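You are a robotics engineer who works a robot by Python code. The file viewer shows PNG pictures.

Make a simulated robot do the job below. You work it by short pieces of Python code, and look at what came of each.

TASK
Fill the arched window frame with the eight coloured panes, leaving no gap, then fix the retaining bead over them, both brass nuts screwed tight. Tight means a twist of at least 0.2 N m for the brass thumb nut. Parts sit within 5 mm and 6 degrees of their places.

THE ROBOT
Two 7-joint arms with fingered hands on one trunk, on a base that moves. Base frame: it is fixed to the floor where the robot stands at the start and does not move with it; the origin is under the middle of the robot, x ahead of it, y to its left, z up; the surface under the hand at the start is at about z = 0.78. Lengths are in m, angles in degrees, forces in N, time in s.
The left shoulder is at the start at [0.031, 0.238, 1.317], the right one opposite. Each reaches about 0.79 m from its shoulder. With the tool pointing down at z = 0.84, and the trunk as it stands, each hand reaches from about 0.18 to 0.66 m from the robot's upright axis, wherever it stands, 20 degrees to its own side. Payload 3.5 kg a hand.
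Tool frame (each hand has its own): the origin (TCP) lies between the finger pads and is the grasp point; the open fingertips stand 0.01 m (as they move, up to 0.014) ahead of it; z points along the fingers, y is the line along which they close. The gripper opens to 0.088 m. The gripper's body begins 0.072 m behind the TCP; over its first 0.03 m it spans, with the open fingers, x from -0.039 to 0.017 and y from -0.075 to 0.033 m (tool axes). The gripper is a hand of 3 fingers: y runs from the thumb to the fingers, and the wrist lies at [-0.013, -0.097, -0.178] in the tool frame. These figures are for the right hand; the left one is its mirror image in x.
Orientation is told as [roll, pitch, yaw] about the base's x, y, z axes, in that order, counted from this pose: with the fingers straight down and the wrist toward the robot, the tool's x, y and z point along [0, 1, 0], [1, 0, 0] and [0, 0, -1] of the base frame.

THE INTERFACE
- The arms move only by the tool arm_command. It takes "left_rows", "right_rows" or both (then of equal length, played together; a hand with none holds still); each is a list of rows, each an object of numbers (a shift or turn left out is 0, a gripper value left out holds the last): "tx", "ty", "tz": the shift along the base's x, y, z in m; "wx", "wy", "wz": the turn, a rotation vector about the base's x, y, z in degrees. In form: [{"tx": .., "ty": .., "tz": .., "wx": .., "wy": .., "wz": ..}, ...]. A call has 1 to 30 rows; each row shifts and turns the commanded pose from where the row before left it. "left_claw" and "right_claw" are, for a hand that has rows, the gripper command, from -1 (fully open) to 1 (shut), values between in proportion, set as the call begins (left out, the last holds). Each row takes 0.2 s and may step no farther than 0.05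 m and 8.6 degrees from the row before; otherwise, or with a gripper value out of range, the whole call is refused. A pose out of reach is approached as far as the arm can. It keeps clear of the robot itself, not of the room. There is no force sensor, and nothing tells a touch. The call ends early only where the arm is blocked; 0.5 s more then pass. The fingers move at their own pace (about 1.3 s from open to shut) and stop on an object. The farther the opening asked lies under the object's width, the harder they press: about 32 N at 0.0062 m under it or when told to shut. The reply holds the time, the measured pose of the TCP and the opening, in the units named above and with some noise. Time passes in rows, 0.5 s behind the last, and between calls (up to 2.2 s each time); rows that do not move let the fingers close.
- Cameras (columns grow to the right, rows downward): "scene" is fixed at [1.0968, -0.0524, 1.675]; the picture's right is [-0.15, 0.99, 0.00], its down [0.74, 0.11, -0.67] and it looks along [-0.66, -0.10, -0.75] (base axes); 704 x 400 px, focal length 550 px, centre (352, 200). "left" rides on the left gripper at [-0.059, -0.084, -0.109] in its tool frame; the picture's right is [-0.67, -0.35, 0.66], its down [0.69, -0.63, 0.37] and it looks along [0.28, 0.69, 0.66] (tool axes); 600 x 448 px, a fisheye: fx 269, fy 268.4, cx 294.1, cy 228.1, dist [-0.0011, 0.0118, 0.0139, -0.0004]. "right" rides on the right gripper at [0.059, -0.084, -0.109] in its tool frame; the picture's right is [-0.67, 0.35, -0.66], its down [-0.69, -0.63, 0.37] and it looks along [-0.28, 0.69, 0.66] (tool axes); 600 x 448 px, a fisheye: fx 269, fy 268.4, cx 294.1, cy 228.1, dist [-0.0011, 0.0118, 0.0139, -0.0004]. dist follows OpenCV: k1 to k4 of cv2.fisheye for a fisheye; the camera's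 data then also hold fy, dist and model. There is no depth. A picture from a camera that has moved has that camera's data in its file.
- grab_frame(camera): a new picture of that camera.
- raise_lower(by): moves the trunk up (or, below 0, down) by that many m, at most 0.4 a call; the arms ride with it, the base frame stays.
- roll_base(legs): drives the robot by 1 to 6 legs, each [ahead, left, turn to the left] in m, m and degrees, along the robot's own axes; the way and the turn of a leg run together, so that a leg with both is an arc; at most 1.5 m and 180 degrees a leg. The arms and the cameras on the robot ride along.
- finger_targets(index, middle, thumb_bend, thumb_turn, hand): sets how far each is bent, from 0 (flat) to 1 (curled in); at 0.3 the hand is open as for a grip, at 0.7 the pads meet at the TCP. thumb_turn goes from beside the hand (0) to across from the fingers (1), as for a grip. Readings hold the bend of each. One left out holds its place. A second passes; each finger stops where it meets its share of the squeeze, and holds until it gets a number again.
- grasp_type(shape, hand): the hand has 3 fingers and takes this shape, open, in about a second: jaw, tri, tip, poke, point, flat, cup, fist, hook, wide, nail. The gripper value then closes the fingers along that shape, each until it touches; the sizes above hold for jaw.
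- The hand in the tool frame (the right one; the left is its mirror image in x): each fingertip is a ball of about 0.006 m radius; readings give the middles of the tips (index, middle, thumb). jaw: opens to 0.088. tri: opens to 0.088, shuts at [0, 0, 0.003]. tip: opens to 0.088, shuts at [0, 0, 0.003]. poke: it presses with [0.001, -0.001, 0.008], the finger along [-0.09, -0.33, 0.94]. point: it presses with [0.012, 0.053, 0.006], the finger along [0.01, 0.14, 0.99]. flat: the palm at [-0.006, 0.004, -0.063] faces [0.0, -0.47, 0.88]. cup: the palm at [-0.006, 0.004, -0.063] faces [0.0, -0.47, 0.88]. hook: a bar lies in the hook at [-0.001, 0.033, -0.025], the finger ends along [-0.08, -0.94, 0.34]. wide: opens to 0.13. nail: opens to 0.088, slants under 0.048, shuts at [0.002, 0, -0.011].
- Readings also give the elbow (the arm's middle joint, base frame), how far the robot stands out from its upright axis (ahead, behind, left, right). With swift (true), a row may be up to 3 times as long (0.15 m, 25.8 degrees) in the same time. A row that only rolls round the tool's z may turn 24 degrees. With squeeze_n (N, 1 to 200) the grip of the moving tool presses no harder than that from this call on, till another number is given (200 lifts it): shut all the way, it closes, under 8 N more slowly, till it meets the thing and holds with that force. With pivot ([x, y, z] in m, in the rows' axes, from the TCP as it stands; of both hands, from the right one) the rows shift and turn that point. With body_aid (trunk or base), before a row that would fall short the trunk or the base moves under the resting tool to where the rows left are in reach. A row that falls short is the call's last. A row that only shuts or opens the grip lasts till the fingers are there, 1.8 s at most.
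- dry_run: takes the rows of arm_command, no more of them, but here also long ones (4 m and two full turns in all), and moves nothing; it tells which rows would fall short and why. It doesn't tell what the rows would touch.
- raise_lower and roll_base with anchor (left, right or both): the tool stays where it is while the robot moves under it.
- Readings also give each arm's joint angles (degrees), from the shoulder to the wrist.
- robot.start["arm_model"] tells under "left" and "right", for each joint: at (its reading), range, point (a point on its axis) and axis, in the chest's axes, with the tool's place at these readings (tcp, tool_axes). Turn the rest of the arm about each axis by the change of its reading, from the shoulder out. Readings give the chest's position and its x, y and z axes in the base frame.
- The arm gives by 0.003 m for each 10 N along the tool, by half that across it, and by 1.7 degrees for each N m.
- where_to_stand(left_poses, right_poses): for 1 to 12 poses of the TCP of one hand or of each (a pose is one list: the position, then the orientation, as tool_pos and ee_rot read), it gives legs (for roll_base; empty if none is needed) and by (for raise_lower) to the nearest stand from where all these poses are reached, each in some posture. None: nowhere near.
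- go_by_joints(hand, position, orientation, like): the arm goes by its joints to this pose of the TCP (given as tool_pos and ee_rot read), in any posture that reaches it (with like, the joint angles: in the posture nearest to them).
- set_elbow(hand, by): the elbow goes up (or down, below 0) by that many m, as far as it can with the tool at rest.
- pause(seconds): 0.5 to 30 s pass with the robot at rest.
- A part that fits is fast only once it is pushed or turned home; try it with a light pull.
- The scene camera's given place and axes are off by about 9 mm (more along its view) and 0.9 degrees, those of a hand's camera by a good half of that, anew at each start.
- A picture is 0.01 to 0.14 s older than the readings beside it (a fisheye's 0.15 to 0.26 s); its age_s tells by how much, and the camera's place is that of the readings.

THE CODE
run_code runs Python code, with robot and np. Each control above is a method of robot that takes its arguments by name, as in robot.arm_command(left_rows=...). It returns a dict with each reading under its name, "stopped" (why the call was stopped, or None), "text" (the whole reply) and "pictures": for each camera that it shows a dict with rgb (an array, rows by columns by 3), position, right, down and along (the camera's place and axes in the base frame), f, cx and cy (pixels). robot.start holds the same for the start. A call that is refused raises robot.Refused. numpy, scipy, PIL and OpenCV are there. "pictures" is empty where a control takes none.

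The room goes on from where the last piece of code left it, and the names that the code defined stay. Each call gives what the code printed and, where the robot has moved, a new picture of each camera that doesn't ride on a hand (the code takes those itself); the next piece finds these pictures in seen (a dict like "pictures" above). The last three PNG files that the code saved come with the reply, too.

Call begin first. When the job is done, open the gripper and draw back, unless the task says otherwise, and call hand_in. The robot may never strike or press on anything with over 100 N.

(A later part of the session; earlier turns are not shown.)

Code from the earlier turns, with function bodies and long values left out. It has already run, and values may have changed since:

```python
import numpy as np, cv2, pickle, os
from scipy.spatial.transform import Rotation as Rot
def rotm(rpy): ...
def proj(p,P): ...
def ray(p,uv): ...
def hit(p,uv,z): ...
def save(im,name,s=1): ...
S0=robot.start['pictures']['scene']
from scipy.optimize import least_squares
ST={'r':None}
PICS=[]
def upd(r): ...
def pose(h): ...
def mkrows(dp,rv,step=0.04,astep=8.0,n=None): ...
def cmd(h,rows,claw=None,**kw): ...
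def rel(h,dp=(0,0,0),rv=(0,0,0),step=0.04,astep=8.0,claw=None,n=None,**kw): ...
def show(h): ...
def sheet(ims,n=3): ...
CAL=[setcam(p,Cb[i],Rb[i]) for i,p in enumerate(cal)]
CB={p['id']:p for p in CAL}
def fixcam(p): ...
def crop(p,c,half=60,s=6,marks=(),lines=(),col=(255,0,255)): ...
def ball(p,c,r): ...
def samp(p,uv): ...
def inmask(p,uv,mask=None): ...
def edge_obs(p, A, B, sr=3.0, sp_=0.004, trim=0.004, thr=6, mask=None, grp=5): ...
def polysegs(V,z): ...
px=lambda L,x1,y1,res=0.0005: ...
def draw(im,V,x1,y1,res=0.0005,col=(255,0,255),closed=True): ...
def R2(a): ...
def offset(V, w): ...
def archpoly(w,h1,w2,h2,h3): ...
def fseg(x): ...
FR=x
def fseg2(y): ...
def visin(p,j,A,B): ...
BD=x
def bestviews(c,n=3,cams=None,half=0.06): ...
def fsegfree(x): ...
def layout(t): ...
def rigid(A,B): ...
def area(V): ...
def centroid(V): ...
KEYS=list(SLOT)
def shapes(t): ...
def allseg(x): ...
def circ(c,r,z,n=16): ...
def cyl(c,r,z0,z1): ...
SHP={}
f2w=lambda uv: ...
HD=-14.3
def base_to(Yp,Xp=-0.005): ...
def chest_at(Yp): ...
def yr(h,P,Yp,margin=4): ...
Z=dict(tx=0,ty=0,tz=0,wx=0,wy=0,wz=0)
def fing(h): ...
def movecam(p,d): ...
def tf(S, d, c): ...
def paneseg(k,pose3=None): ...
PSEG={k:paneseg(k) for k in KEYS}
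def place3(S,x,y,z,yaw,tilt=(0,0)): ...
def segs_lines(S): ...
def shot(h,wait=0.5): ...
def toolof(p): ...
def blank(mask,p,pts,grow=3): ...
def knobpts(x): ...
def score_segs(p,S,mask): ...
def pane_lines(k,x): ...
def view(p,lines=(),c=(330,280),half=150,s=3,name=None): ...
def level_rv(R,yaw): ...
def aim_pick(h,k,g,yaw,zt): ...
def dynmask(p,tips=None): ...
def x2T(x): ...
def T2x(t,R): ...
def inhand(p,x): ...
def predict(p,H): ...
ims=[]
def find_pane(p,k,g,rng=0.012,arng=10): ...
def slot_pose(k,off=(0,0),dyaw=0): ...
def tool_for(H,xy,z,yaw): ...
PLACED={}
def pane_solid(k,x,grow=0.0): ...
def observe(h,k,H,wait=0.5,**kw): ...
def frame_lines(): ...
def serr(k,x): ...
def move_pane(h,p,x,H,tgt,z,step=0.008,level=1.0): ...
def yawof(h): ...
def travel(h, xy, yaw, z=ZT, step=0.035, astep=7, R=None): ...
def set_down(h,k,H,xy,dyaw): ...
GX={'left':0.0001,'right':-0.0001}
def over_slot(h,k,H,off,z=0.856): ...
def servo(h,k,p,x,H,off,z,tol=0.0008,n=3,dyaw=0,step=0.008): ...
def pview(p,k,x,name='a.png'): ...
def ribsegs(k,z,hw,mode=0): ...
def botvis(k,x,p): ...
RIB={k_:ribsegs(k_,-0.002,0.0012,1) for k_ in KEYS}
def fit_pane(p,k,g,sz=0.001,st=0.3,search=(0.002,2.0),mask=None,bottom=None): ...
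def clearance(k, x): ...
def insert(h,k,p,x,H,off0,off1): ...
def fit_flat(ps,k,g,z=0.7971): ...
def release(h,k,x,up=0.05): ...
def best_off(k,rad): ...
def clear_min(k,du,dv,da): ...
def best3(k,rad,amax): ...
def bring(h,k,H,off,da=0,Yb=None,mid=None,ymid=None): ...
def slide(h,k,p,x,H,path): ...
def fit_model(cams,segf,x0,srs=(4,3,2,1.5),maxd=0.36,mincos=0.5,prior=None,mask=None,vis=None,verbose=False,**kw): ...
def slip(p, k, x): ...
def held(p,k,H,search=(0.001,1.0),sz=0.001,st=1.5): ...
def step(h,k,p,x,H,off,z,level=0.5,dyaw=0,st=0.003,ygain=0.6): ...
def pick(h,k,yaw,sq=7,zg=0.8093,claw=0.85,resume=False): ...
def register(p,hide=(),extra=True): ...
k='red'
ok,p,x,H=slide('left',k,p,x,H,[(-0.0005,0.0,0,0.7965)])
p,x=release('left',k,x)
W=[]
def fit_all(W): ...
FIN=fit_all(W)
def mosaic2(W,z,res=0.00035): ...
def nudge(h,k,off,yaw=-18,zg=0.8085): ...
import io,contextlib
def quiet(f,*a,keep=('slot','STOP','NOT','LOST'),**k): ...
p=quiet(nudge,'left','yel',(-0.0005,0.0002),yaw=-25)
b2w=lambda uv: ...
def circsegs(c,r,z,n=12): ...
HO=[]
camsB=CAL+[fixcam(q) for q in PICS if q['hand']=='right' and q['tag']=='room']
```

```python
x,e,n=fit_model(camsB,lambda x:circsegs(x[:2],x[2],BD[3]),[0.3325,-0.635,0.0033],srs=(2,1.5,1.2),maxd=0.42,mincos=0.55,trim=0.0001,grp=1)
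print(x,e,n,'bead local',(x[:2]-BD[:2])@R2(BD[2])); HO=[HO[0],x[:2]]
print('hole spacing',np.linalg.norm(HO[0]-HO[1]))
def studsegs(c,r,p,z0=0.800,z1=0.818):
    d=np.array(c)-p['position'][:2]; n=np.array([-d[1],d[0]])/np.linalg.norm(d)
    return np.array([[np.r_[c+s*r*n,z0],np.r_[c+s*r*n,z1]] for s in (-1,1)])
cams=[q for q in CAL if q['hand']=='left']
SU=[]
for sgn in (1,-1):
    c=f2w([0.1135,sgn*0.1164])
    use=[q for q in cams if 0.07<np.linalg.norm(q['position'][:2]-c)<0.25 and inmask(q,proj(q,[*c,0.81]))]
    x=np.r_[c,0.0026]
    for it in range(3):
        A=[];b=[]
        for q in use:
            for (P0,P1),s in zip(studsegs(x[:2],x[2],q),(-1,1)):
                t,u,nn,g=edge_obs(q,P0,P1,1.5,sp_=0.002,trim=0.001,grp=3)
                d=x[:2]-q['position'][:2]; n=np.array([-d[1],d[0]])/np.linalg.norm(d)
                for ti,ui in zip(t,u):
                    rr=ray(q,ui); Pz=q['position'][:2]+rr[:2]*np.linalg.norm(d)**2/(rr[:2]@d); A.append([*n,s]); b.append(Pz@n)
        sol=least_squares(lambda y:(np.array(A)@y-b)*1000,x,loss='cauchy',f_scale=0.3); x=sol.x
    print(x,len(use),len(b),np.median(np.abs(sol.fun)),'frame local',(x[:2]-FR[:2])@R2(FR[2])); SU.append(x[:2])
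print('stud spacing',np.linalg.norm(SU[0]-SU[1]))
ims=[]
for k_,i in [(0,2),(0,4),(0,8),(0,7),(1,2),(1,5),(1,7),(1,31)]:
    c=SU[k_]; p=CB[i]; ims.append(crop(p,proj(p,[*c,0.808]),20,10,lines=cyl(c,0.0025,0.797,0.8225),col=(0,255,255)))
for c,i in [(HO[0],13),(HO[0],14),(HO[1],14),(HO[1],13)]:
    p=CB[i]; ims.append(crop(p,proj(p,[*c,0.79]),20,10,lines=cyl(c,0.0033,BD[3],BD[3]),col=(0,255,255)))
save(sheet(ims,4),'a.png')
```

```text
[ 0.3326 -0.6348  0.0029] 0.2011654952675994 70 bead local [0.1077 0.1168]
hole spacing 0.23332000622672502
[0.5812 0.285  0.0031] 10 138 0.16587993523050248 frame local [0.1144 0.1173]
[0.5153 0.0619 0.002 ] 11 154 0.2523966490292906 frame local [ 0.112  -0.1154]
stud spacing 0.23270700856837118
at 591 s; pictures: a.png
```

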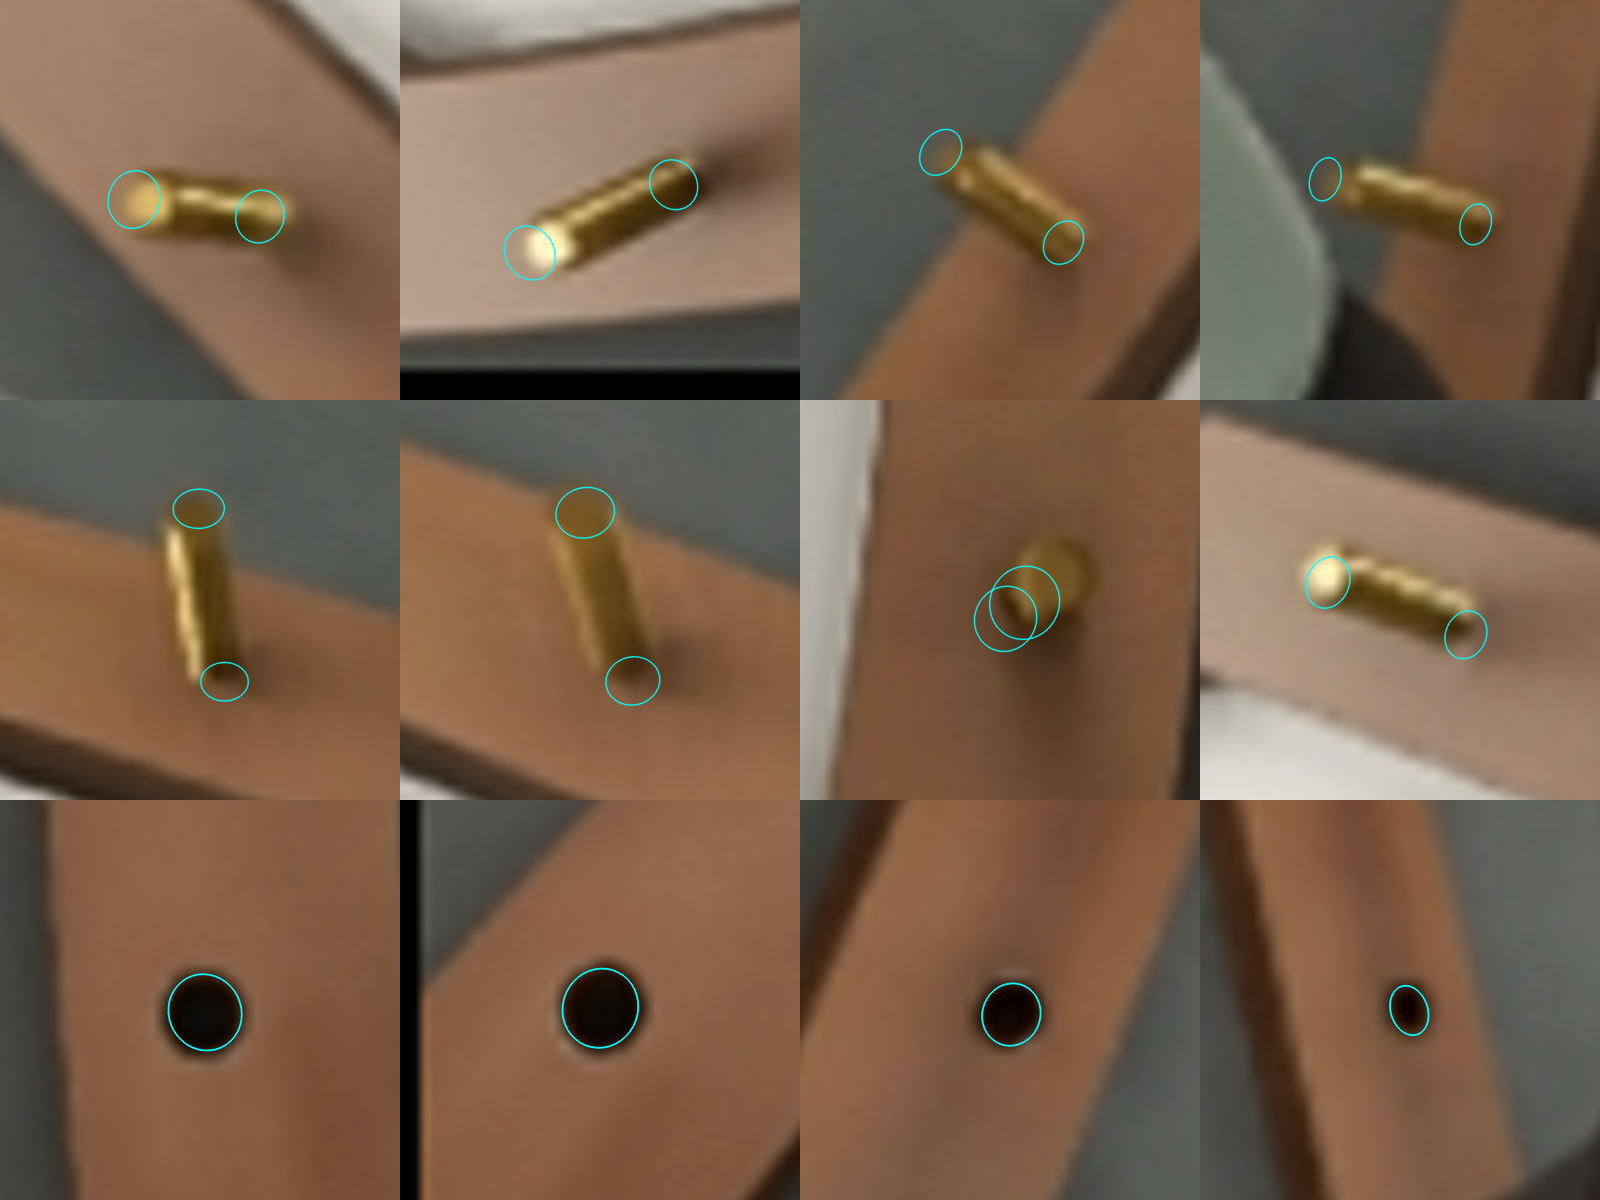

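```python
BIN=archpoly(*BD[4:9]); BOUT=offset(BIN,-BD[9])
BC=(centroid(BOUT)*abs(area(BOUT))-centroid(BIN)*abs(area(BIN)))/(abs(area(BOUT))-abs(area(BIN))); print('com',BC,'area',abs(area(BOUT))-abs(area(BIN)))
T2=R2(HD)
print('centre table frame',T2.T@b2w(BC),'tray edge',T2.T@np.array([0.5,-0.398]),'corner',T2.T@hit(S0,np.array([179,119.]),0.78)[:2])
travel('left',(0.52,0.26),-14,z=0.95)
r=upd(robot.go_by_joints(hand='right',position=[0.42,-0.36,0.95],orientation=[0,0,-14],like=[46,60,-40,110,65,-90,80])); print(r['stopped']); show('right')
base_to(-0.22,-0.012)
GB=np.array([0.10,-(BD[4]+BD[9]/2)])
cmd('right',[Z],0.0,squeeze_n=15)
travel('right',b2w(GB),BD[2]-90,z=0.85); show('right'); fing('right')
BSEG=np.vstack([polysegs(BIN,0),polysegs(BOUT,0)])
p=shot('right')
save(crop(dict(p,rgb=(p['rgb']*(0.6+0.4*p['mask'][...,None]/255)).astype(np.uint8)),(260,230),230,2,lines=segs_lines(place3(BSEG,BD[0],BD[1],BD[3],BD[2])),col=(0,255,255)),'a.png')
```

```text
com [0.0957 0.    ] area 0.02852914285447406
centre table frame [ 0.4935 -0.4164] tray edge [ 0.5828 -0.2622] corner [ 0.2587 -0.5975]
None
right [0.4197, -0.3597, 0.949] [0.1, 0.1, -14.0] w 0.0875 q [57.5, 77.6, -42.8, 123.6, 82.1, -88.3, 86.7] elb [0.0894, -0.5234, 1.1039] t 596.4
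base [-0.0624, -0.2113, -14.5] table frame [-0.0083 -0.2202]
right [0.4016, -0.4152, 0.847] [0.1, -0.2, 74.5] w 0.0426 q [60.5, 45.2, -48.9, 92.5, 112.4, -78.2, -19.6] elb [0.1368, -0.6611, 1.0099] t 603.8
right w 0.0426 [[0.0054, 0.0285, 0.0033], [-0.0092, 0.0279, 0.0032], [0.0002, -0.0283, 0.0031]] [0.5, 0.5, 0.51, 1.0]
at 604 s; pictures: scene, a.png
```

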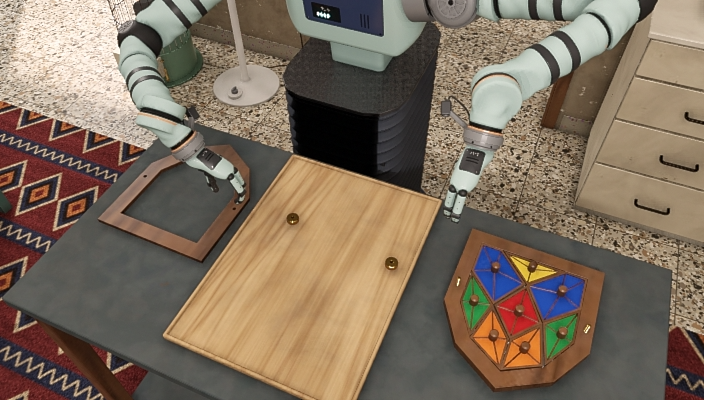

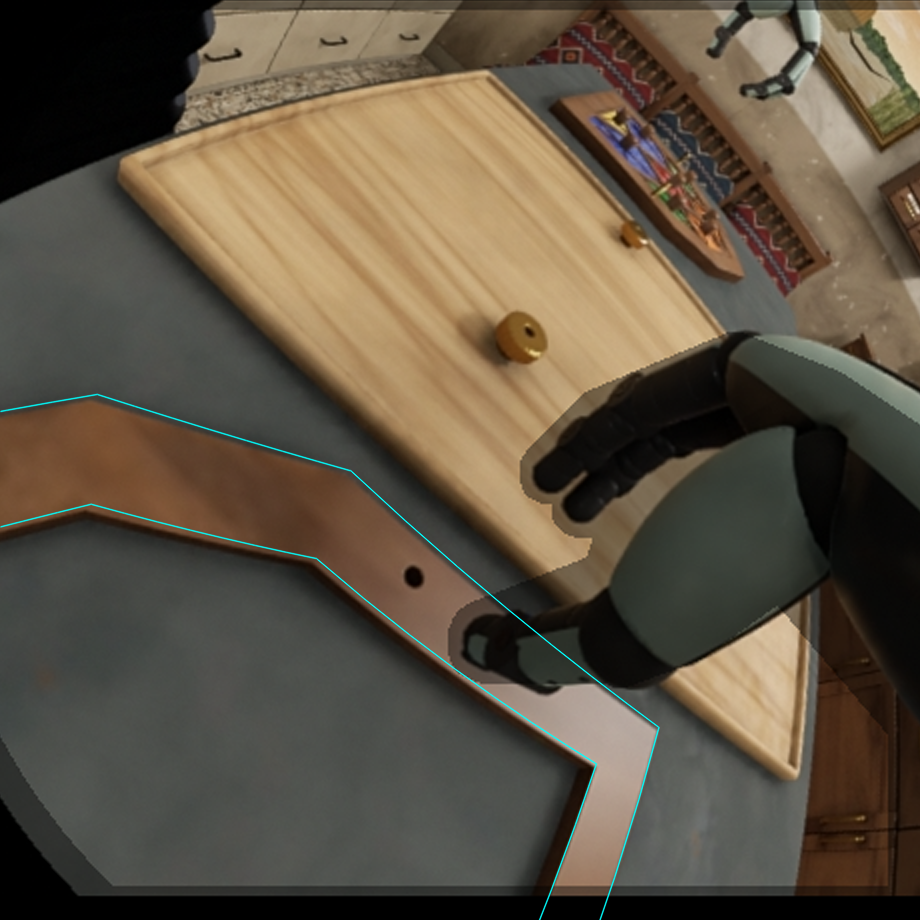

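```python
BSEGH=np.vstack([BSEG,circsegs([0.1075,0.1166],0.0033,0,8),circsegs([0.1075,-0.1166],0.0033,0,8)])
def fit_bead(ps,g,sz=0.001,st=0.1,srs=(5,3,2,1.5),maxd=0.35):
    g=np.array(g,float)
    for q in ps: q['fmask']=q['mask']
    return fit_model(ps,lambda x:place3(BSEG,*x[:4],x[4:]),g,srs=srs,mincos=0.25,maxd=maxd,sp_=0.002,prior=lambda x:np.array([(x[2]-g[2])/sz,(x[4]-g[4])/st,(x[5]-g[5])/st])*0.5)
def bead_lines(x): return segs_lines(place3(BSEG,*x[:4],x[4:]))
def bpt(x,uv,z=0):
    t,R=x2T(x); return t+R@np.array([uv[0],uv[1],z])
XB=np.array([BD[0],BD[1],BD[3],BD[2],0,0])
cmd('right',[Z],0.1)
GB=np.array([0.096,-(BD[4]+BD[9]/2)+0.0005])
for zt in (0.815,0.80,0.7925,0.7900):
    p=shot('right'); x,e,n=fit_bead([p],XB,sz=0.0005); tp,tR=toolof(p)
    tgt=np.r_[bpt(x,GB)[:2],zt+(x[2]-XB[2])]; print(x,round(e,2),n,'move',np.round((tgt-tp)*1000,1))
    r=rel('right',tgt-tp,level_rv(tR,x[3]-90),step=0.01)
    if r['stopped']: break
show('right'); fing('right')
p=shot('right'); x,e,n=fit_bead([p],XB,sz=0.0005); tp,tR=toolof(p); print(x,tR.T@(bpt(x,GB)-tp))
im1=view(p,bead_lines(x),c=(260,280),half=130)
cmd('right',[Z],1,squeeze_n=15); p=shot('right'); fing('right'); x,e,n=fit_bead([p],XB,sz=0.001,st=0.5); tp,tR=toolof(p); print(x,tR.T@(bpt(x,GB)-tp))
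save(np.hstack([im1,view(p,bead_lines(x),c=(260,280),half=130)]),'a.png'); HB=inhand(p,x)
```

```text
[  0.4676  -0.5524   0.7902 164.6902  -0.1276   0.0062] 0.14 286 move [  3.   -3.8 -32.8]
[  0.468   -0.5525   0.7907 164.7556  -0.1285   0.0387] 0.16 255 move [ -0.2  -1.3 -15.5]
[  0.4675  -0.5524   0.7903 164.6853  -0.1006   0.0507] 0.17 249 move [-1.5  0.3 -8.6]
[  0.4678  -0.5523   0.7902 164.7748  -0.091    0.082 ] 0.11 228 move [ 0.6  1.  -2.4]
right [0.4042, -0.4198, 0.79] [-0.2, 0.0, 74.9] w 0.0398 q [56.0, 41.2, -49.5, 86.0, 108.5, -75.0, -27.9] elb [0.1316, -0.6486, 0.9786] t 610.2
right w 0.0398 [[0.0056, 0.0246, 0.0031], [-0.0091, 0.0258, 0.0029], [0.0, -0.0258, 0.003]] [0.52, 0.52, 0.52, 1.0]
[  0.4677  -0.5526   0.7895 164.7458  -0.1051   0.085 ] [0.0006 0.0005 0.0008]
right w 0.0282 [[0.0047, 0.0203, 0.0025], [-0.0102, 0.0196, 0.0033], [-0.0002, -0.0208, 0.0027]] [0.58, 0.57, 0.57, 1.0]
[  0.4676  -0.5537   0.7897 164.7265  -0.2462   0.1224] [ 0.0003 -0.0007  0.0008]
at 613 s; pictures: scene, a.png
```

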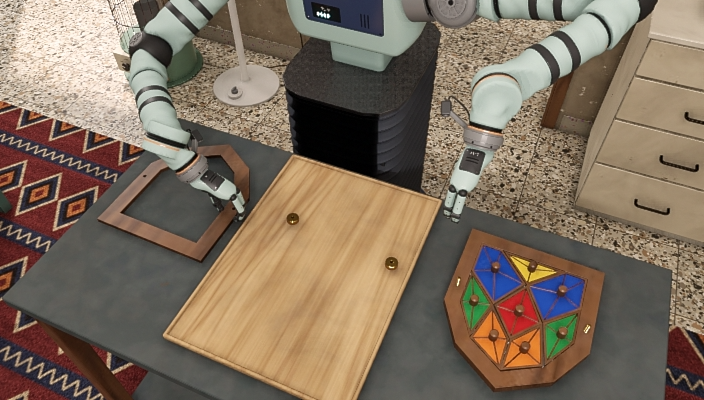

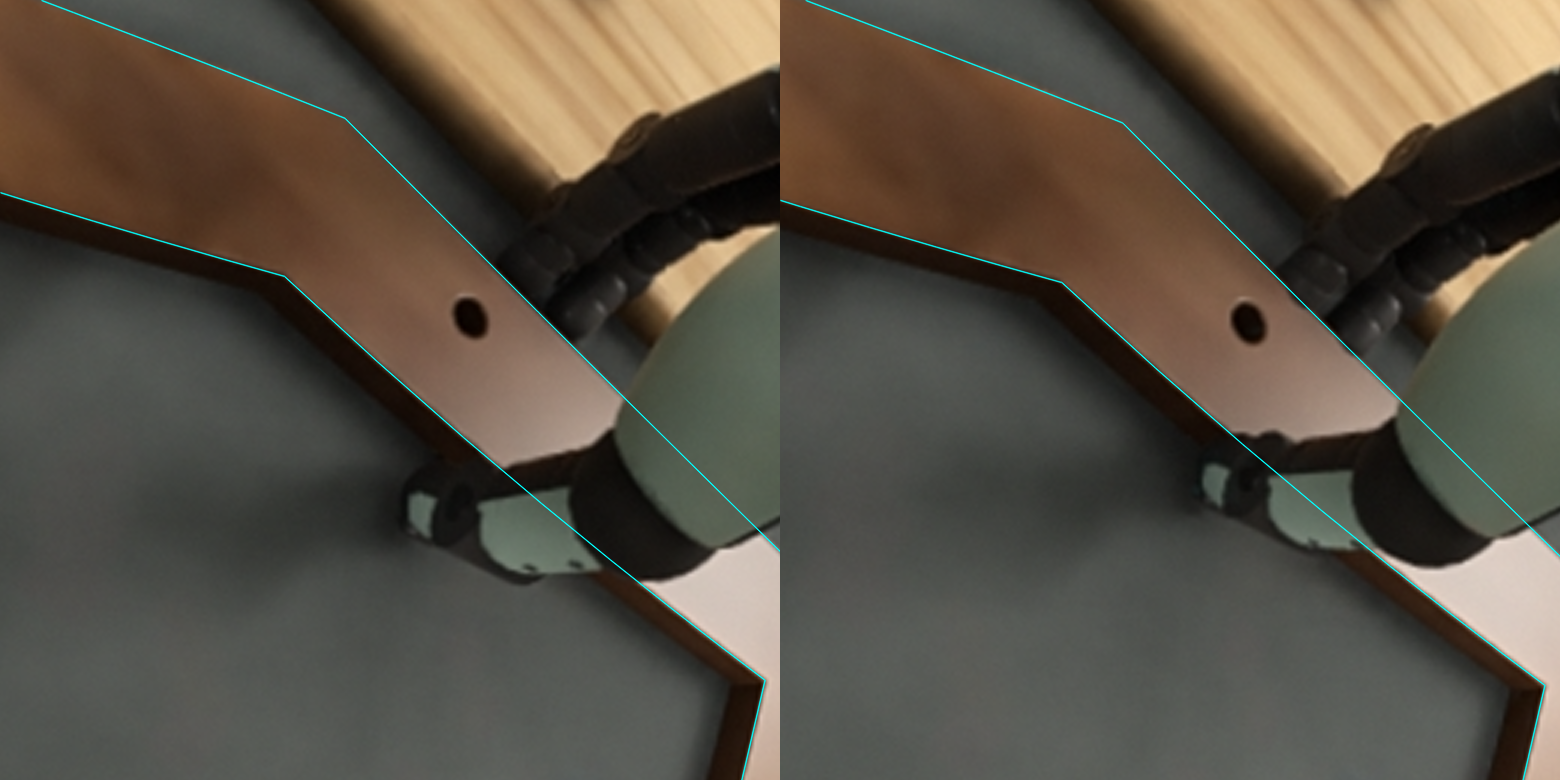

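```python
def bead_held(h,H,st=1.0,sz=0.002):
    p=shot(h); x,e,n=fit_bead([p],predict(p,H),sz=sz,st=st,srs=(6,4,3,2,1.5)); H2=inhand(p,x); tp,tR=toolof(p)
    dr=Rot.from_matrix(H2[1]@H[1].T).as_rotvec(degrees=True)
    print('bead',x,'e %.2f n %d'%(e,n),'grip pt',np.round(tR.T@(bpt(x,GB)-tp)*1000,1),'chg',np.round(dr,2),'z near/far',round(bpt(x,GB)[2],4),round(bpt(x,GB*[1,-1.15])[2],4),'w',ST['r'][h+'_gripper_width'])
    return p,x,H2
rel('right',(0,0,0.004),step=0.002); p,x,HB=bead_held('right',HB); im1=view(p,bead_lines(x),c=(260,280),half=130)
rel('right',(0,0,0.008),step=0.002); p,x,HB=bead_held('right',HB); fing('right')
save(np.hstack([im1,view(p,bead_lines(x),c=(260,280),half=130)]),'a.png')
```

```text
bead [  0.4683  -0.5532   0.7924 164.6493   0.6201  -0.0689] e 0.14 n 224 grip pt [ 0.2 -0.9  1.1] chg [-0.82  0.01  0.03] z near/far 0.7938 0.7912 w 0.0275
bead [  0.467   -0.5523   0.7967 164.9093   2.83    -0.6753] e 0.15 n 224 grip pt [ 0.2 -1.1  1.2] chg [-2.09 -0.01 -0.2 ] z near/far 0.8026 0.7903 w 0.0276
right w 0.0276 [[0.0043, 0.0186, 0.0033], [-0.0102, 0.0196, 0.0033], [-0.0002, -0.0208, 0.0027]] [0.58, 0.58, 0.57, 1.0]
at 616 s; pictures: scene, a.png
```

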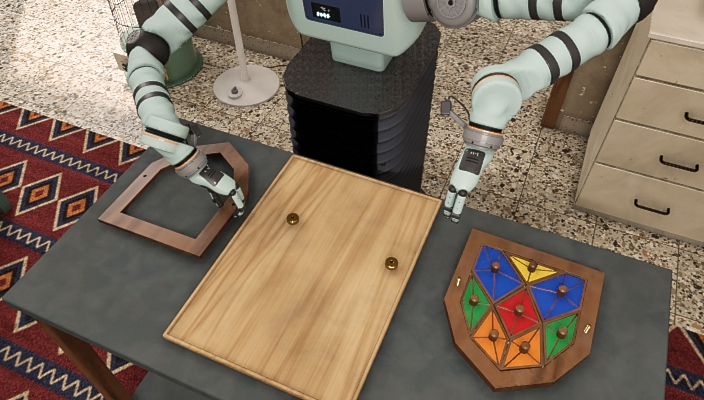

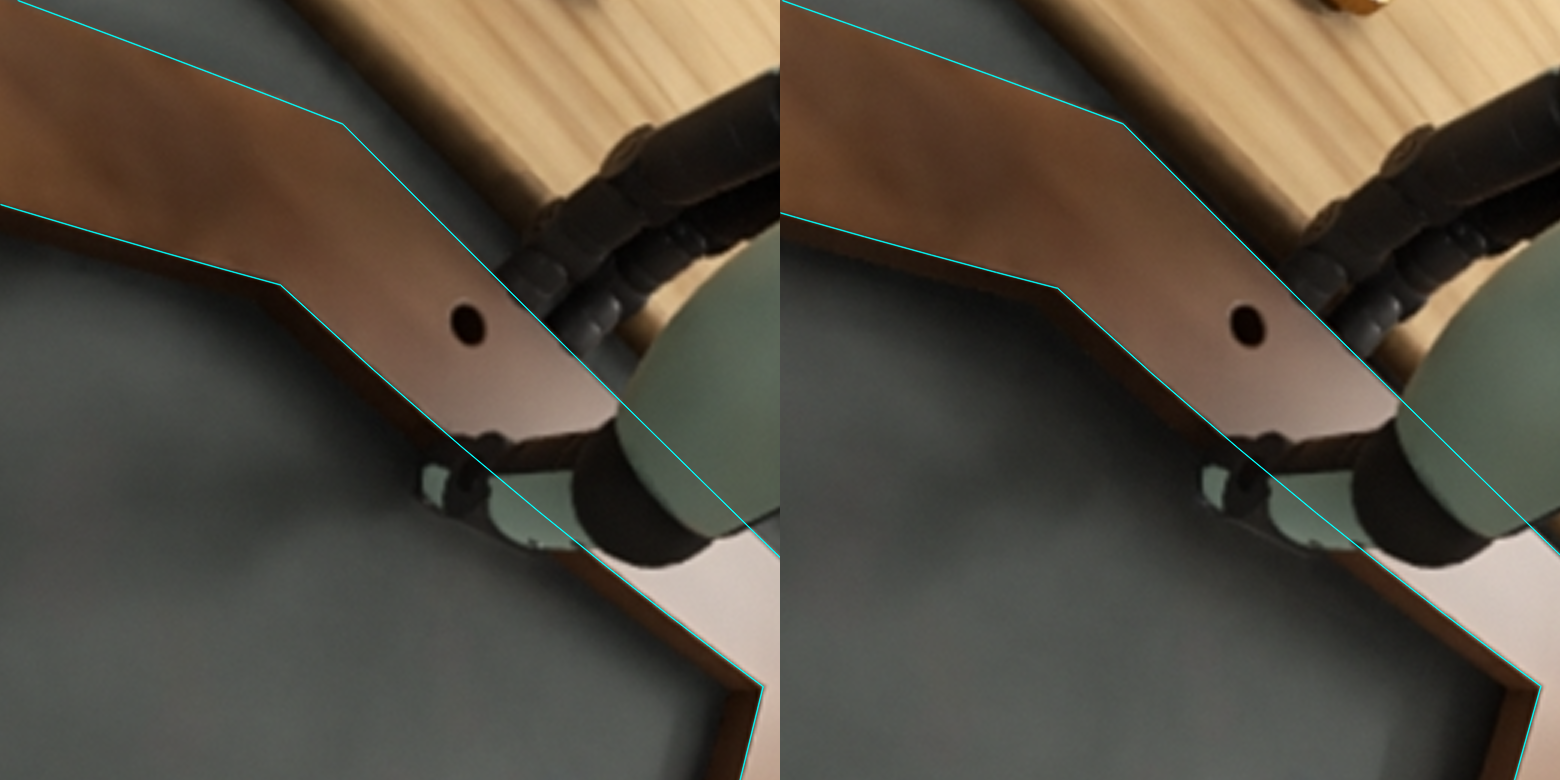

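```python
rel('right',(0,0,-0.0102),step=0.002); p,x,HB=bead_held('right',HB)
c=bpt(x,BC); tgt=T2@np.array([0.49,-0.465])
rel('right',[*(tgt-c[:2]),0],step=0.006); p,x,HB=bead_held('right',HB)
def spin(h,x,deg,dstep=4,zgrip=0.7925):
    c=bpt(x,BC); tp,_=pose(h); n=int(np.ceil(abs(deg)/dstep)); rows=[]; prev=tp[:2]
    dz=zgrip-bpt(x,GB)[2]; dc=tgt-c[:2]
    for i in range(1,n+1):
        P=c[:2]+dc*i/n+R2(deg*i/n)@(tp[:2]-c[:2]); rows+=mkrows([*(P-prev),dz/n],[0,0,deg/n],n=1); prev=P
    t=robot.dry_run(**{h+'_rows':rows})['text']
    if not t.startswith('every row'): print('NOT IN REACH',t[:500]); return False
    return not cmd(h,rows)['stopped']
for i in range(3):
    if not spin('right',x,-30): break
    p,x,HB=bead_held('right',HB); show('right'); print(T2.T@bpt(x,BC)[:2])
view(p,bead_lines(x),c=(260,240),half=200,s=2,name='a.png')
```

```text
bead [  0.4664  -0.5522   0.791  164.9902   0.192   -0.013 ] e 0.13 n 224 grip pt [ 0.3 -0.9  1.2] chg [ 2.41 -0.   -0.22] z near/far 0.7915 0.7907 w 0.0268
bead [  0.4568  -0.5944   0.7906 166.6793   0.2301   0.0173] e 0.15 n 222 grip pt [ 0.5 -0.9  1.3] chg [ 0.   -0.   -1.58] z near/far 0.7912 0.7903 w 0.0264
bead [  0.4291  -0.6379   0.7924 136.8719   0.5202  -0.5995] e 0.11 n 221 grip pt [ 1.  -1.3  1.2] chg [-0.5  -0.17 -0.47] z near/far 0.7938 0.7905 w 0.0269
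right [0.4365, -0.49, 0.7943] [-0.1, -0.2, 44.6] w 0.0269 q [53.1, 48.0, -47.1, 87.7, 92.9, -62.7, -4.6] elb [0.1083, -0.6774, 0.9887] t 623.2
[ 0.4895 -0.466 ]
bead [  0.3829  -0.6578   0.7908 104.8806   0.2142  -0.7353] e 0.08 n 221 grip pt [ 1.7 -1.5  1. ] chg [-0.1  -0.12  2.21] z near/far 0.7923 0.7891 w 0.027
right [0.4687, -0.5379, 0.7932] [0.2, -0.1, 14.8] w 0.027 q [53.0, 48.1, -46.5, 86.5, 71.3, -61.2, 30.5] elb [0.1061, -0.6771, 0.9843] t 625.6
[ 0.4869 -0.4593]
bead [ 0.3375 -0.6666  0.791  75.5668 -0.2834 -0.9562] e 0.12 n 220 grip pt [ 1.5 -1.8  1.1] chg [-0.17  0.41 -0.9 ] z near/far 0.7929 0.7887 w 0.0268
right [0.471, -0.603, 0.7939] [-0.3, -0.1, -15.4] w 0.0268 q [50.8, 48.4, -43.1, 86.5, 56.6, -73.0, 65.7] elb [0.0994, -0.6812, 0.9822] t 628.1
[ 0.4919 -0.4669]
at 628 s; pictures: scene, a.png
```

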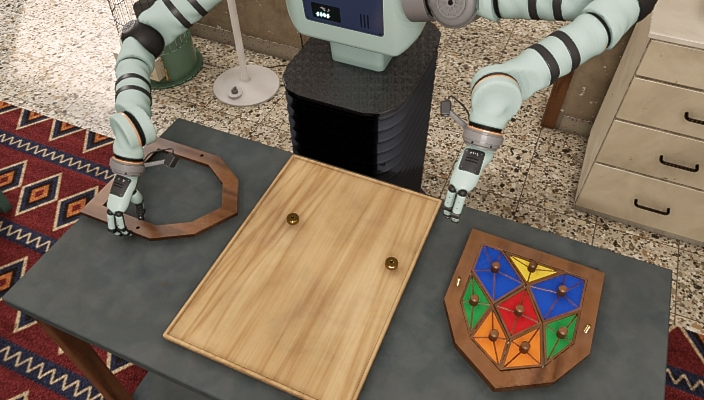

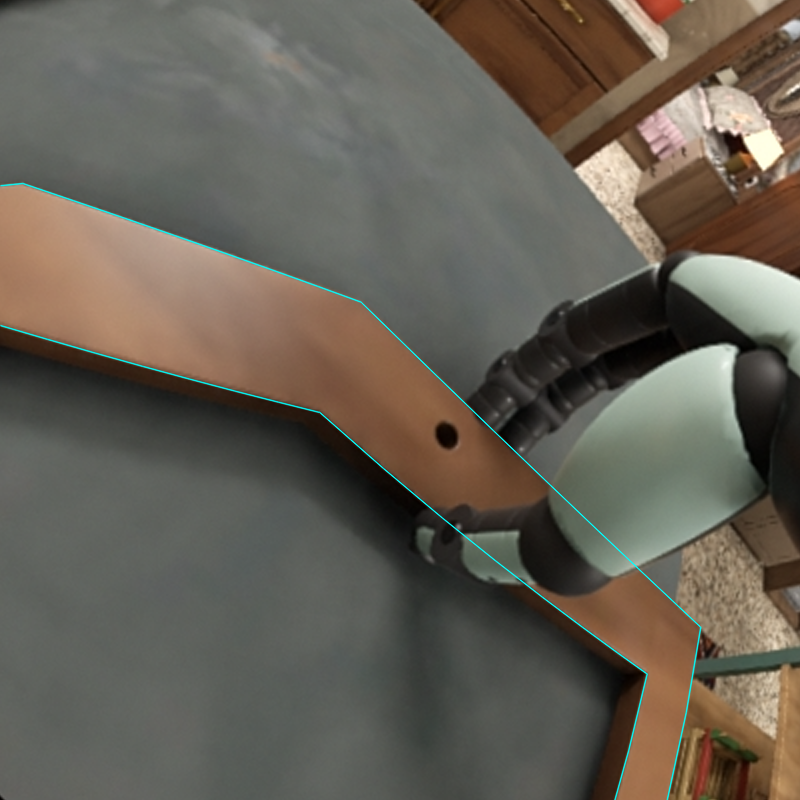

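```python
for i in range(3):
    d=-30 if i<2 else (FR[2]-x[3])
    if i==2: tgt=T2@np.array([0.495,-0.455])
    if not spin('right',x,d): break
    p,x,HB=bead_held('right',HB); show('right'); print(T2.T@bpt(x,BC)[:2])
if abs(x[3]-FR[2])<5:
    tgt=T2@np.array([0.50,-0.432]); rel('right',[*(tgt-bpt(x,BC)[:2]),0],step=0.006); p,x,HB=bead_held('right',HB)
    rel('right',[0,0,0.7905-bpt(x,GB)[2]],step=0.002); cmd('right',[Z],0.05); rel('right',(0,0,0.08),step=0.015)
    p=shot('right'); XB,e,n=fit_bead([p],[x[0],x[1],BD[3],x[3],0,0],sz=0.0005); print(XB,e,n,T2.T@bpt(XB,BC)[:2]); show('right')
    view(p,bead_lines(XB),c=(260,240),half=200,s=2,name='a.png')
```

```text
bead [ 0.2919 -0.6425  0.7902 46.8326 -0.4699 -0.4019] e 0.14 n 220 grip pt [ 1.1 -1.5  1.2] chg [ 0.48 -0.32 -1.1 ] z near/far 0.7913 0.7887 w 0.0276
right [0.4397, -0.6517, 0.7925] [0.0, -0.2, -45.2] w 0.0276 q [46.7, 47.8, -38.2, 89.3, 52.6, -94.4, 99.1] elb [0.0842, -0.6794, 0.9733] t 630.8
[ 0.4878 -0.4667]
bead [ 0.2662 -0.5983  0.7904 17.4224 -0.5642 -0.0916] e 0.11 n 220 grip pt [ 1.3 -1.2  1.3] chg [ 0.12 -0.21 -0.74] z near/far 0.7914 0.789 w 0.0276
right [0.3906, -0.6786, 0.7926] [0.2, -0.3, -75.4] w 0.0276 q [42.6, 44.5, -31.6, 91.5, 59.4, -123.4, 133.9] elb [0.0775, -0.6681, 0.9452] t 633.3
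[ 0.4871 -0.4637]
bead [  0.2735  -0.5398   0.7912 -15.0331  -0.9924   0.3569] e 0.13 n 222 grip pt [ 1.3 -1.5  1. ] chg [-0.64  0.33 -0.89] z near/far 0.7931 0.7887 w 0.028
right [0.3352, -0.6754, 0.7946] [-0.1, -0.1, -108.7] w 0.028 q [35.6, 11.2, 4.7, 91.7, 39.8, -160.5, 151.6] elb [0.086, -0.5351, 0.8657] t 636.2
[ 0.494  -0.4567]
bead [  0.2854  -0.5142   0.7896 -15.8563  -2.6512  -2.0783] e 0.14 n 171 grip pt [-2.6 -3.7 -3. ] chg [-0.6   2.81  0.65] z near/far 0.798 0.7897 w 0.0279
[  0.2879  -0.5174   0.7884 -15.8873  -0.0168   0.0655] 0.5294446280272542 164 [ 0.5024 -0.4329]
right [0.3498, -0.6493, 0.8692] [0.0, -0.4, -109.0] w 0.0416 q [45.8, -2.8, 17.8, 96.3, 18.3, -162.8, 135.3] elb [0.14, -0.468, 0.8907] t 642.8
at 643 s; pictures: scene, a.png
```

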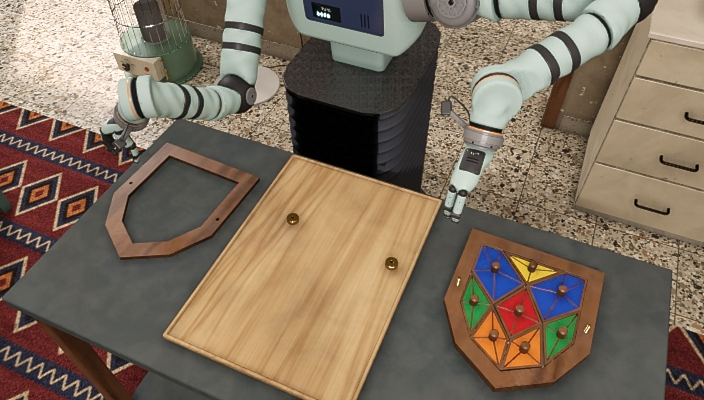

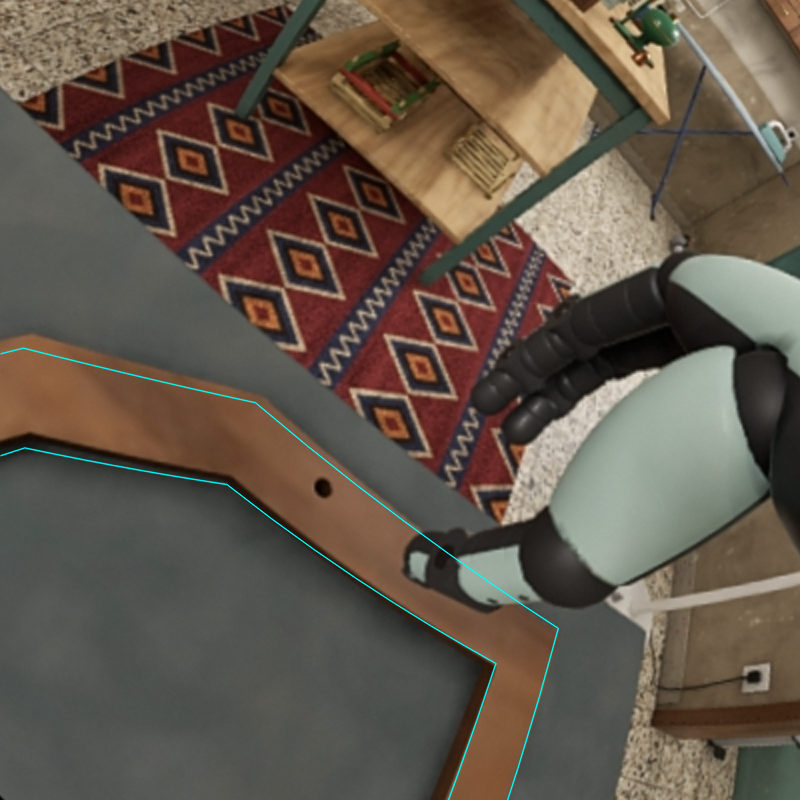

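```python
travel('right',T2@np.array([0.50,-0.50]),-30,z=0.93); show('right')
r=upd(robot.set_elbow(hand='right',by=0.08)); show('right')
base_to(-0.43,-0.012)
upd(robot.grasp_type(shape='jaw',hand='left')); cmd('left',[Z],0.1,squeeze_n=15); cmd('right',[Z],0.1)
GU=0.098; GV=BD[4]+BD[9]/2
GP={'left':np.array([GU,GV]),'right':np.array([GU,-GV])}
YO={'left':-90,'right':90}
for h in ('right','left'):
    travel(h,bpt(XB,GP[h])[:2],XB[3]+YO[h],z=0.87); show(h)
pl,pr=shot('left'),shot('right')
best=(-1,)
for dx in np.arange(-0.012,0.0121,0.0015):
    for dy in np.arange(-0.012,0.0121,0.0015):
        for da in np.arange(-5,5.1,0.5):
            c=bpt(XB,BC)[:2]+[dx,dy]; o=c-R2(XB[3]+da)@BC; S=place3(BSEG,*o,BD[3],XB[3]+da)
            s=score_segs(pl,S,pl['mask'])+score_segs(pr,S,pr['mask'])
            if s>best[0]: best=(s,np.r_[o,BD[3],XB[3]+da,0,0])
XB,e,n=fit_bead([pl,pr],best[1],sz=0.0005); print(XB,e,n,T2.T@bpt(XB,BC)[:2])
save(np.hstack([view(q,bead_lines(XB),c=(300,230),half=220,s=2) for q in (pl,pr)]),'a.png')
```

```text
right [0.3574, -0.6106, 0.929] [-0.1, 0.2, -29.4] w 0.0416 q [37.5, 13.7, 11.1, 120.9, 62.9, -149.7, 74.8] elb [0.0963, -0.5495, 0.8732] t 645.7
right [0.3577, -0.6107, 0.9292] [-0.3, 0.1, -29.7] w 0.0416 q [37.2, 46.1, -10.0, 120.7, 77.9, -130.5, 95.2] elb [0.0499, -0.6842, 0.949] t 646.8
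base [-0.1181, -0.4106, -14.2] table frame [-0.013 -0.427]
right [0.3529, -0.6533, 0.8699] [0.0, -0.1, 74.3] w 0.0399 q [49.1, 29.7, -17.1, 90.0, 110.2, -114.1, -10.9] elb [0.0767, -0.8096, 0.9365] t 656.1
left [0.4102, -0.4351, 0.8707] [0.1, 0.1, -105.9] w 0.0394 q [62.1, 45.5, -45.1, 88.7, 118.2, -85.5, -22.5] elb [0.2832, -0.111, 1.0171] t 659.5
[  0.289   -0.5152   0.7881 -17.748    0.4195  -0.0069] 0.17401219476700297 864 [ 0.5028 -0.4336]
at 660 s; pictures: scene, a.png
```

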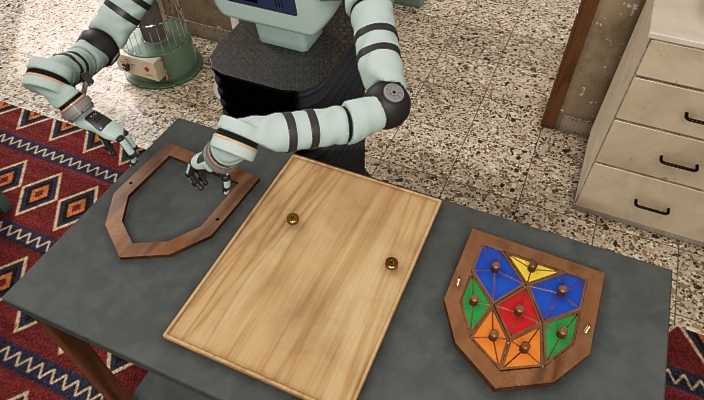

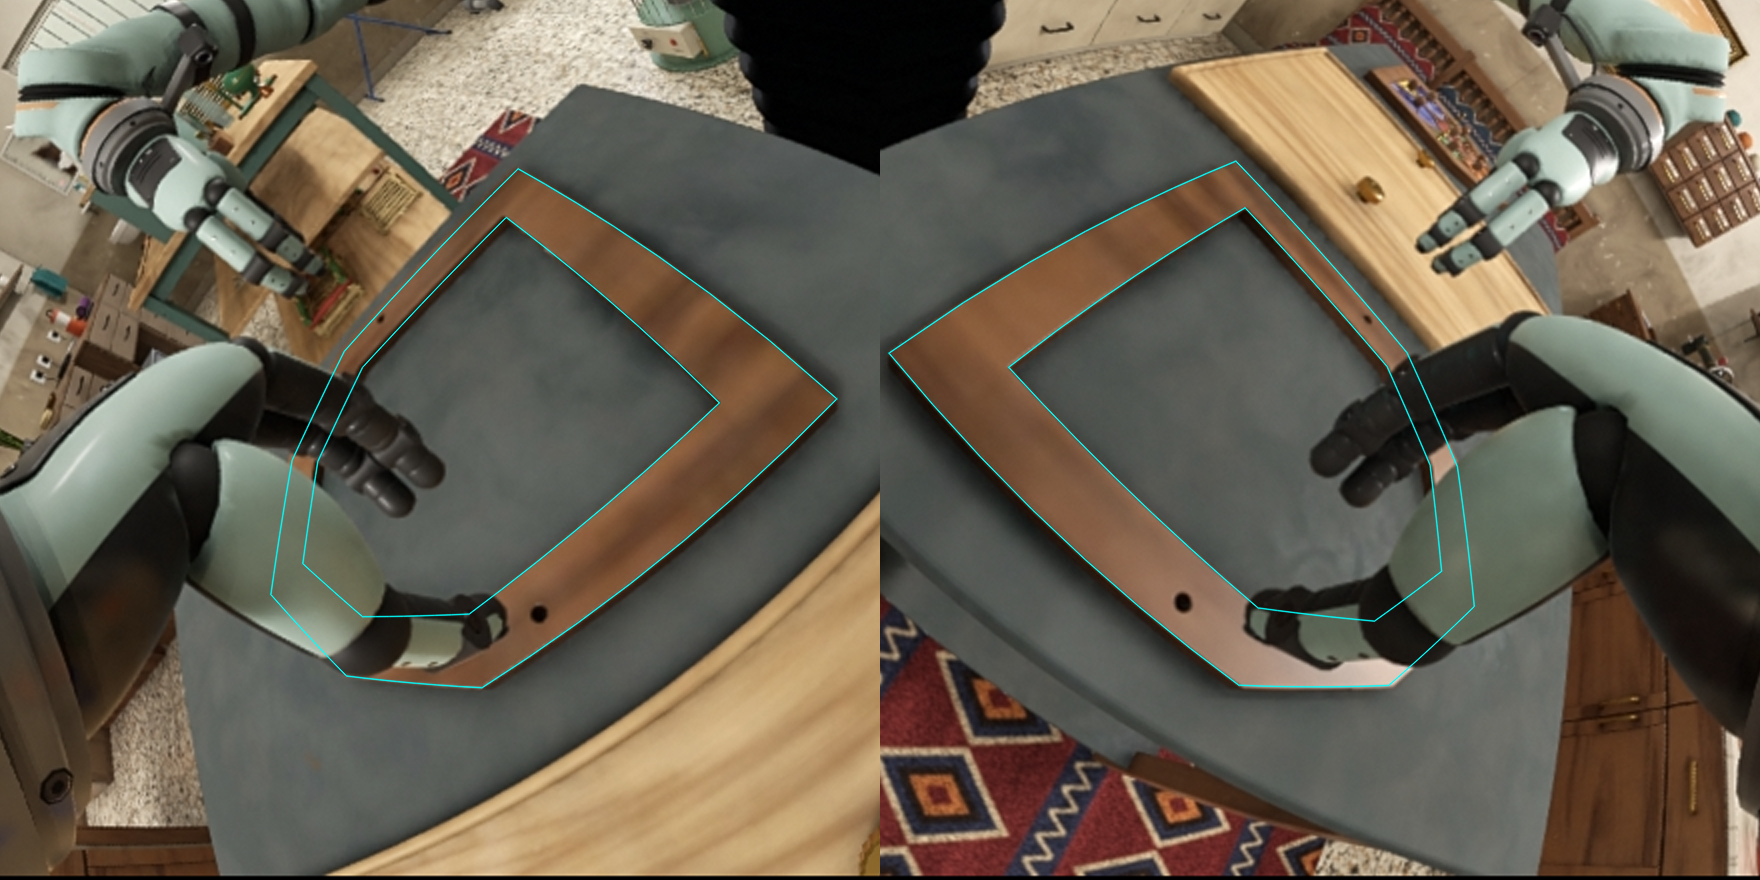

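```python
def bshape(t,z=0):
    I=archpoly(*t[:5]); O=offset(I,-t[5]); return np.vstack([polysegs(I,z),polysegs(O,z)])
for q in (pl,pr): q['fmask']=q['mask']
t0b=BD[4:10].copy()
f=lambda y:place3(bshape(np.r_[y[6],y[7],t0b[2:5]+[y[6]-t0b[0],0,0],y[8]]),*y[:4],y[4:6])
y,e,n=fit_model([pl,pr],f,np.r_[XB,t0b[0],t0b[1],t0b[5]],srs=(3,2,1.5,1.5),mincos=0.25,maxd=0.4,sp_=0.002); print(y,e,n)
for q in (pl,pr):
    print(fit_bead([q],XB,sz=0.01,st=3))
# thickness: top and bottom edge of the inner face, seen square on
ims=[]
for q,uv in ((pl,(0.05,-BD[4])),(pr,(0.05,BD[4]))):
    P=bpt(XB,uv); L=[np.array([bpt(XB,(u,uv[1]),dz) for u in np.linspace(0,0.138,20)]) for dz in (0,-0.008)]
    ims.append(crop(q,proj(q,P),25,10,lines=L,col=(0,255,255)))
q=[a for a in PICS if a['hand']=='right' and abs(a['tp'][2]-0.79)<0.0005][0]; q=fixcam(q); q['mask']=dynmask(q,np.array([[0.0056,0.0246,0.0031],[-0.0091,0.0258,0.0029],[0,-0.0258,0.003]]))
xx=np.array([0.4677,-0.5526,0.7895,164.7458,-0.1051,0.085])
L=[np.array([bpt(xx,(u,-BD[4]),dz) for u in np.linspace(0,0.138,20)]) for dz in (0,-0.008,-0.010)]
ims.append(crop(q,proj(q,bpt(xx,(0.125,-BD[4]),-0.004)),25,10,lines=L,col=(0,255,255)))
save((255*(np.hstack(ims)/255)**0.6).astype(np.uint8),'a.png')
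```

```text
[  0.2891  -0.5158   0.7891 -17.6397  -0.036   -0.0021   0.0971   0.1381   0.0328] 0.10259167328566815 1106
(array([  0.2891,  -0.5153,   0.7893, -17.5335,  -0.4951,  -0.2637]), 0.07422226232639359, 390)
(array([  0.2892,  -0.5161,   0.7891, -17.7354,   0.1441,  -0.084 ]), 0.08557264261217362, 477)
at 660 s; pictures: a.png
```

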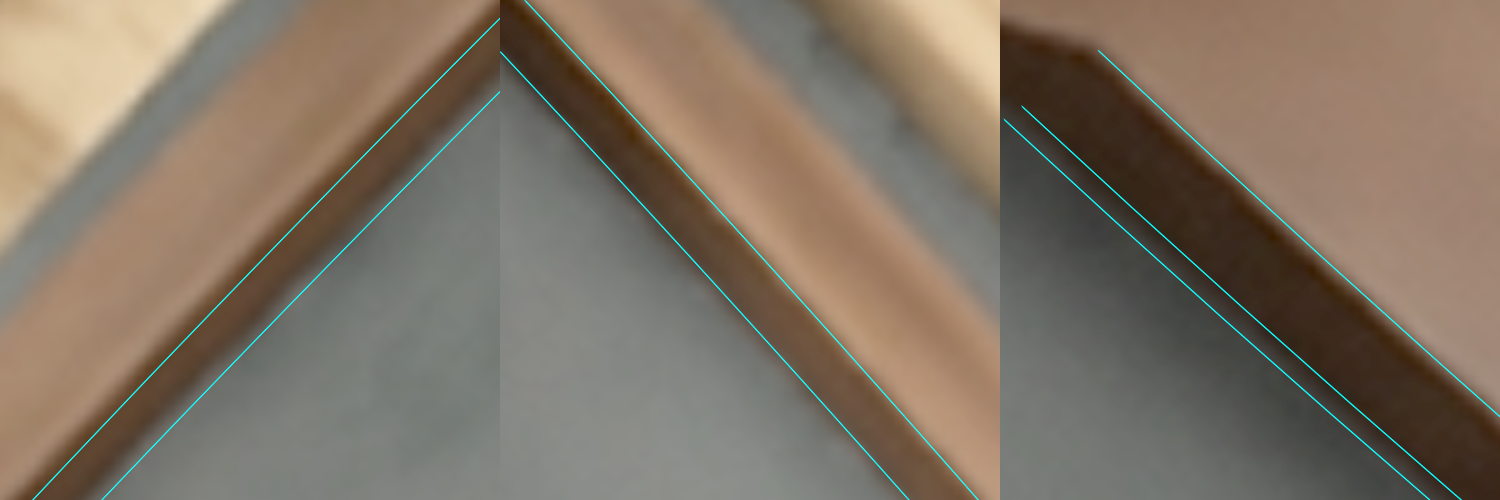

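```python
FIN_=archpoly(*FR[4:9]); BIN=offset(FIN_,0.0058); BOUT=offset(FIN_,-FR[9])
BSEG=np.vstack([polysegs(BIN,0),polysegs(BOUT,0)])
HOLE={'left':np.array([0.1135,0.1167]),'right':np.array([0.1135,-0.1167])}
XB=np.r_[y[:2]-R2(y[3])@[0.0058,0],0.789,y[3],0,0]
XB,e,n=fit_bead([pl,pr],XB,sz=0.0005); print(XB,e,n)
GP={'left':np.array([0.103,0.1135]),'right':np.array([0.103,-0.1135])}
HANDS=('left','right')
def rel2(D,step=0.008,astep=3,claw=None,**kw):
    n=max(1,*[int(np.ceil(np.linalg.norm(D[h][0])/step)) for h in HANDS],*[int(np.ceil(np.linalg.norm(D[h][1])/astep)) for h in HANDS])
    a={h+'_rows':mkrows(D[h][0],D[h][1],n=n) for h in HANDS}
    if claw is not None: a.update(left_claw=claw,right_claw=claw)
    r=upd(robot.arm_command(**a,**kw))
    if r['stopped']: print('STOPPED',r['stopped'])
    return r
def shots(wait=0.6):
    upd(robot.pause(seconds=wait)); return {h:shot(h,0) for h in HANDS}
for zt in (0.03,0.012,0.004,0.0008,0.0008):
    P=shots(); D={}
    for h in HANDS:
        x,e,n=fit_bead([P[h]],XB,sz=0.0005); tp,tR=toolof(P[h]); g=bpt(x,GP[h])
        D[h]=(g+[0,0,zt]-tp,level_rv(tR,x[3]+YO[h])); print(h,x,round(e,2),n,'grip pt',np.round(tR.T@(g-tp)*1000,1))
    if rel2(D,step=0.01)['stopped']: break
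P=shots(); HB={}
for h in HANDS:
    x,e,n=fit_bead([P[h]],XB,sz=0.0005); tp,tR=toolof(P[h]); print(h,x,'grip pt',np.round(tR.T@(bpt(x,GP[h])-tp)*1000,1)); show(h); fing(h)
save(np.hstack([view(P[h],c=(300,280),half=130,s=3) for h in HANDS]),'a.png')
```

```text
[  0.2835  -0.514    0.7889 -17.6441  -0.0159   0.0032] 0.1284862612903528 872
left [  0.2833  -0.514    0.7887 -17.6765  -0.0363  -0.0438] 0.06 393 grip pt [ 6.   0.5 82.2]
right [  0.2837  -0.5137   0.7887 -17.6899   0.0646   0.0469] 0.08 479 grip pt [ 5.5 -1.4 80.7]
left [  0.2834  -0.5139   0.7892 -17.6032  -0.0479  -0.0337] 0.07 467 grip pt [-1.  -0.7 29.4]
right [  0.2833  -0.5134   0.7885 -17.6925   0.084   -0.021 ] 0.07 484 grip pt [-1.   0.7 30.9]
left [  0.2836  -0.5146   0.7887 -17.5163  -0.0312  -0.0254] 0.11 469 grip pt [ 0.2 -0.3 13.1]
right [  0.2838  -0.5133   0.7891 -17.6841   0.1131  -0.039 ] 0.09 545 grip pt [-0.1  1.2 11.2]
left [  0.2839  -0.5147   0.7879 -17.4639  -0.0499  -0.0859] 0.14 529 grip pt [0.7 0.5 4.1]
right [  0.2827  -0.5146   0.789  -17.618    0.0242   0.0134] 0.09 532 grip pt [-0.7 -0.7  4.1]
left [  0.2826  -0.5151   0.7887 -17.5366   0.0235  -0.1203] 0.16 526 grip pt [-1.  -0.1  1.6]
right [  0.2837  -0.5141   0.7895 -17.7165   0.088    0.0305] 0.12 532 grip pt [0.3 0.  0.9]
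left [  0.2834  -0.5153   0.7884 -17.4897  -0.1035  -0.0912] grip pt [-0.9 -0.8  1.4]
left [0.4164, -0.4379, 0.7904] [-0.3, 0.1, -107.4] w 0.0398 q [56.8, 38.5, -45.9, 77.8, 113.2, -82.1, -35.0] elb [0.2687, -0.129, 0.9765] t 668.9
left w 0.0398 [[-0.0053, 0.026, 0.003], [0.0095, 0.0258, 0.0029], [0.0001, -0.0274, 0.0022]] [0.52, 0.52, 0.52, 1.0]
right [  0.2837  -0.5139   0.7893 -17.7315   0.042    0.0074] grip pt [-0.5 -0.1  1. ]
right [0.3459, -0.6534, 0.7905] [-0.3, -0.1, 72.2] w 0.0391 q [41.0, 24.0, -15.6, 86.0, 97.8, -106.9, -22.3] elb [0.05, -0.7883, 0.8987] t 668.9
right w 0.0391 [[0.0052, 0.0261, 0.0034], [-0.0082, 0.026, 0.0033], [0.0004, -0.0262, 0.0033]] [0.52, 0.52, 0.52, 1.0]
at 669 s; pictures: scene, a.png
```

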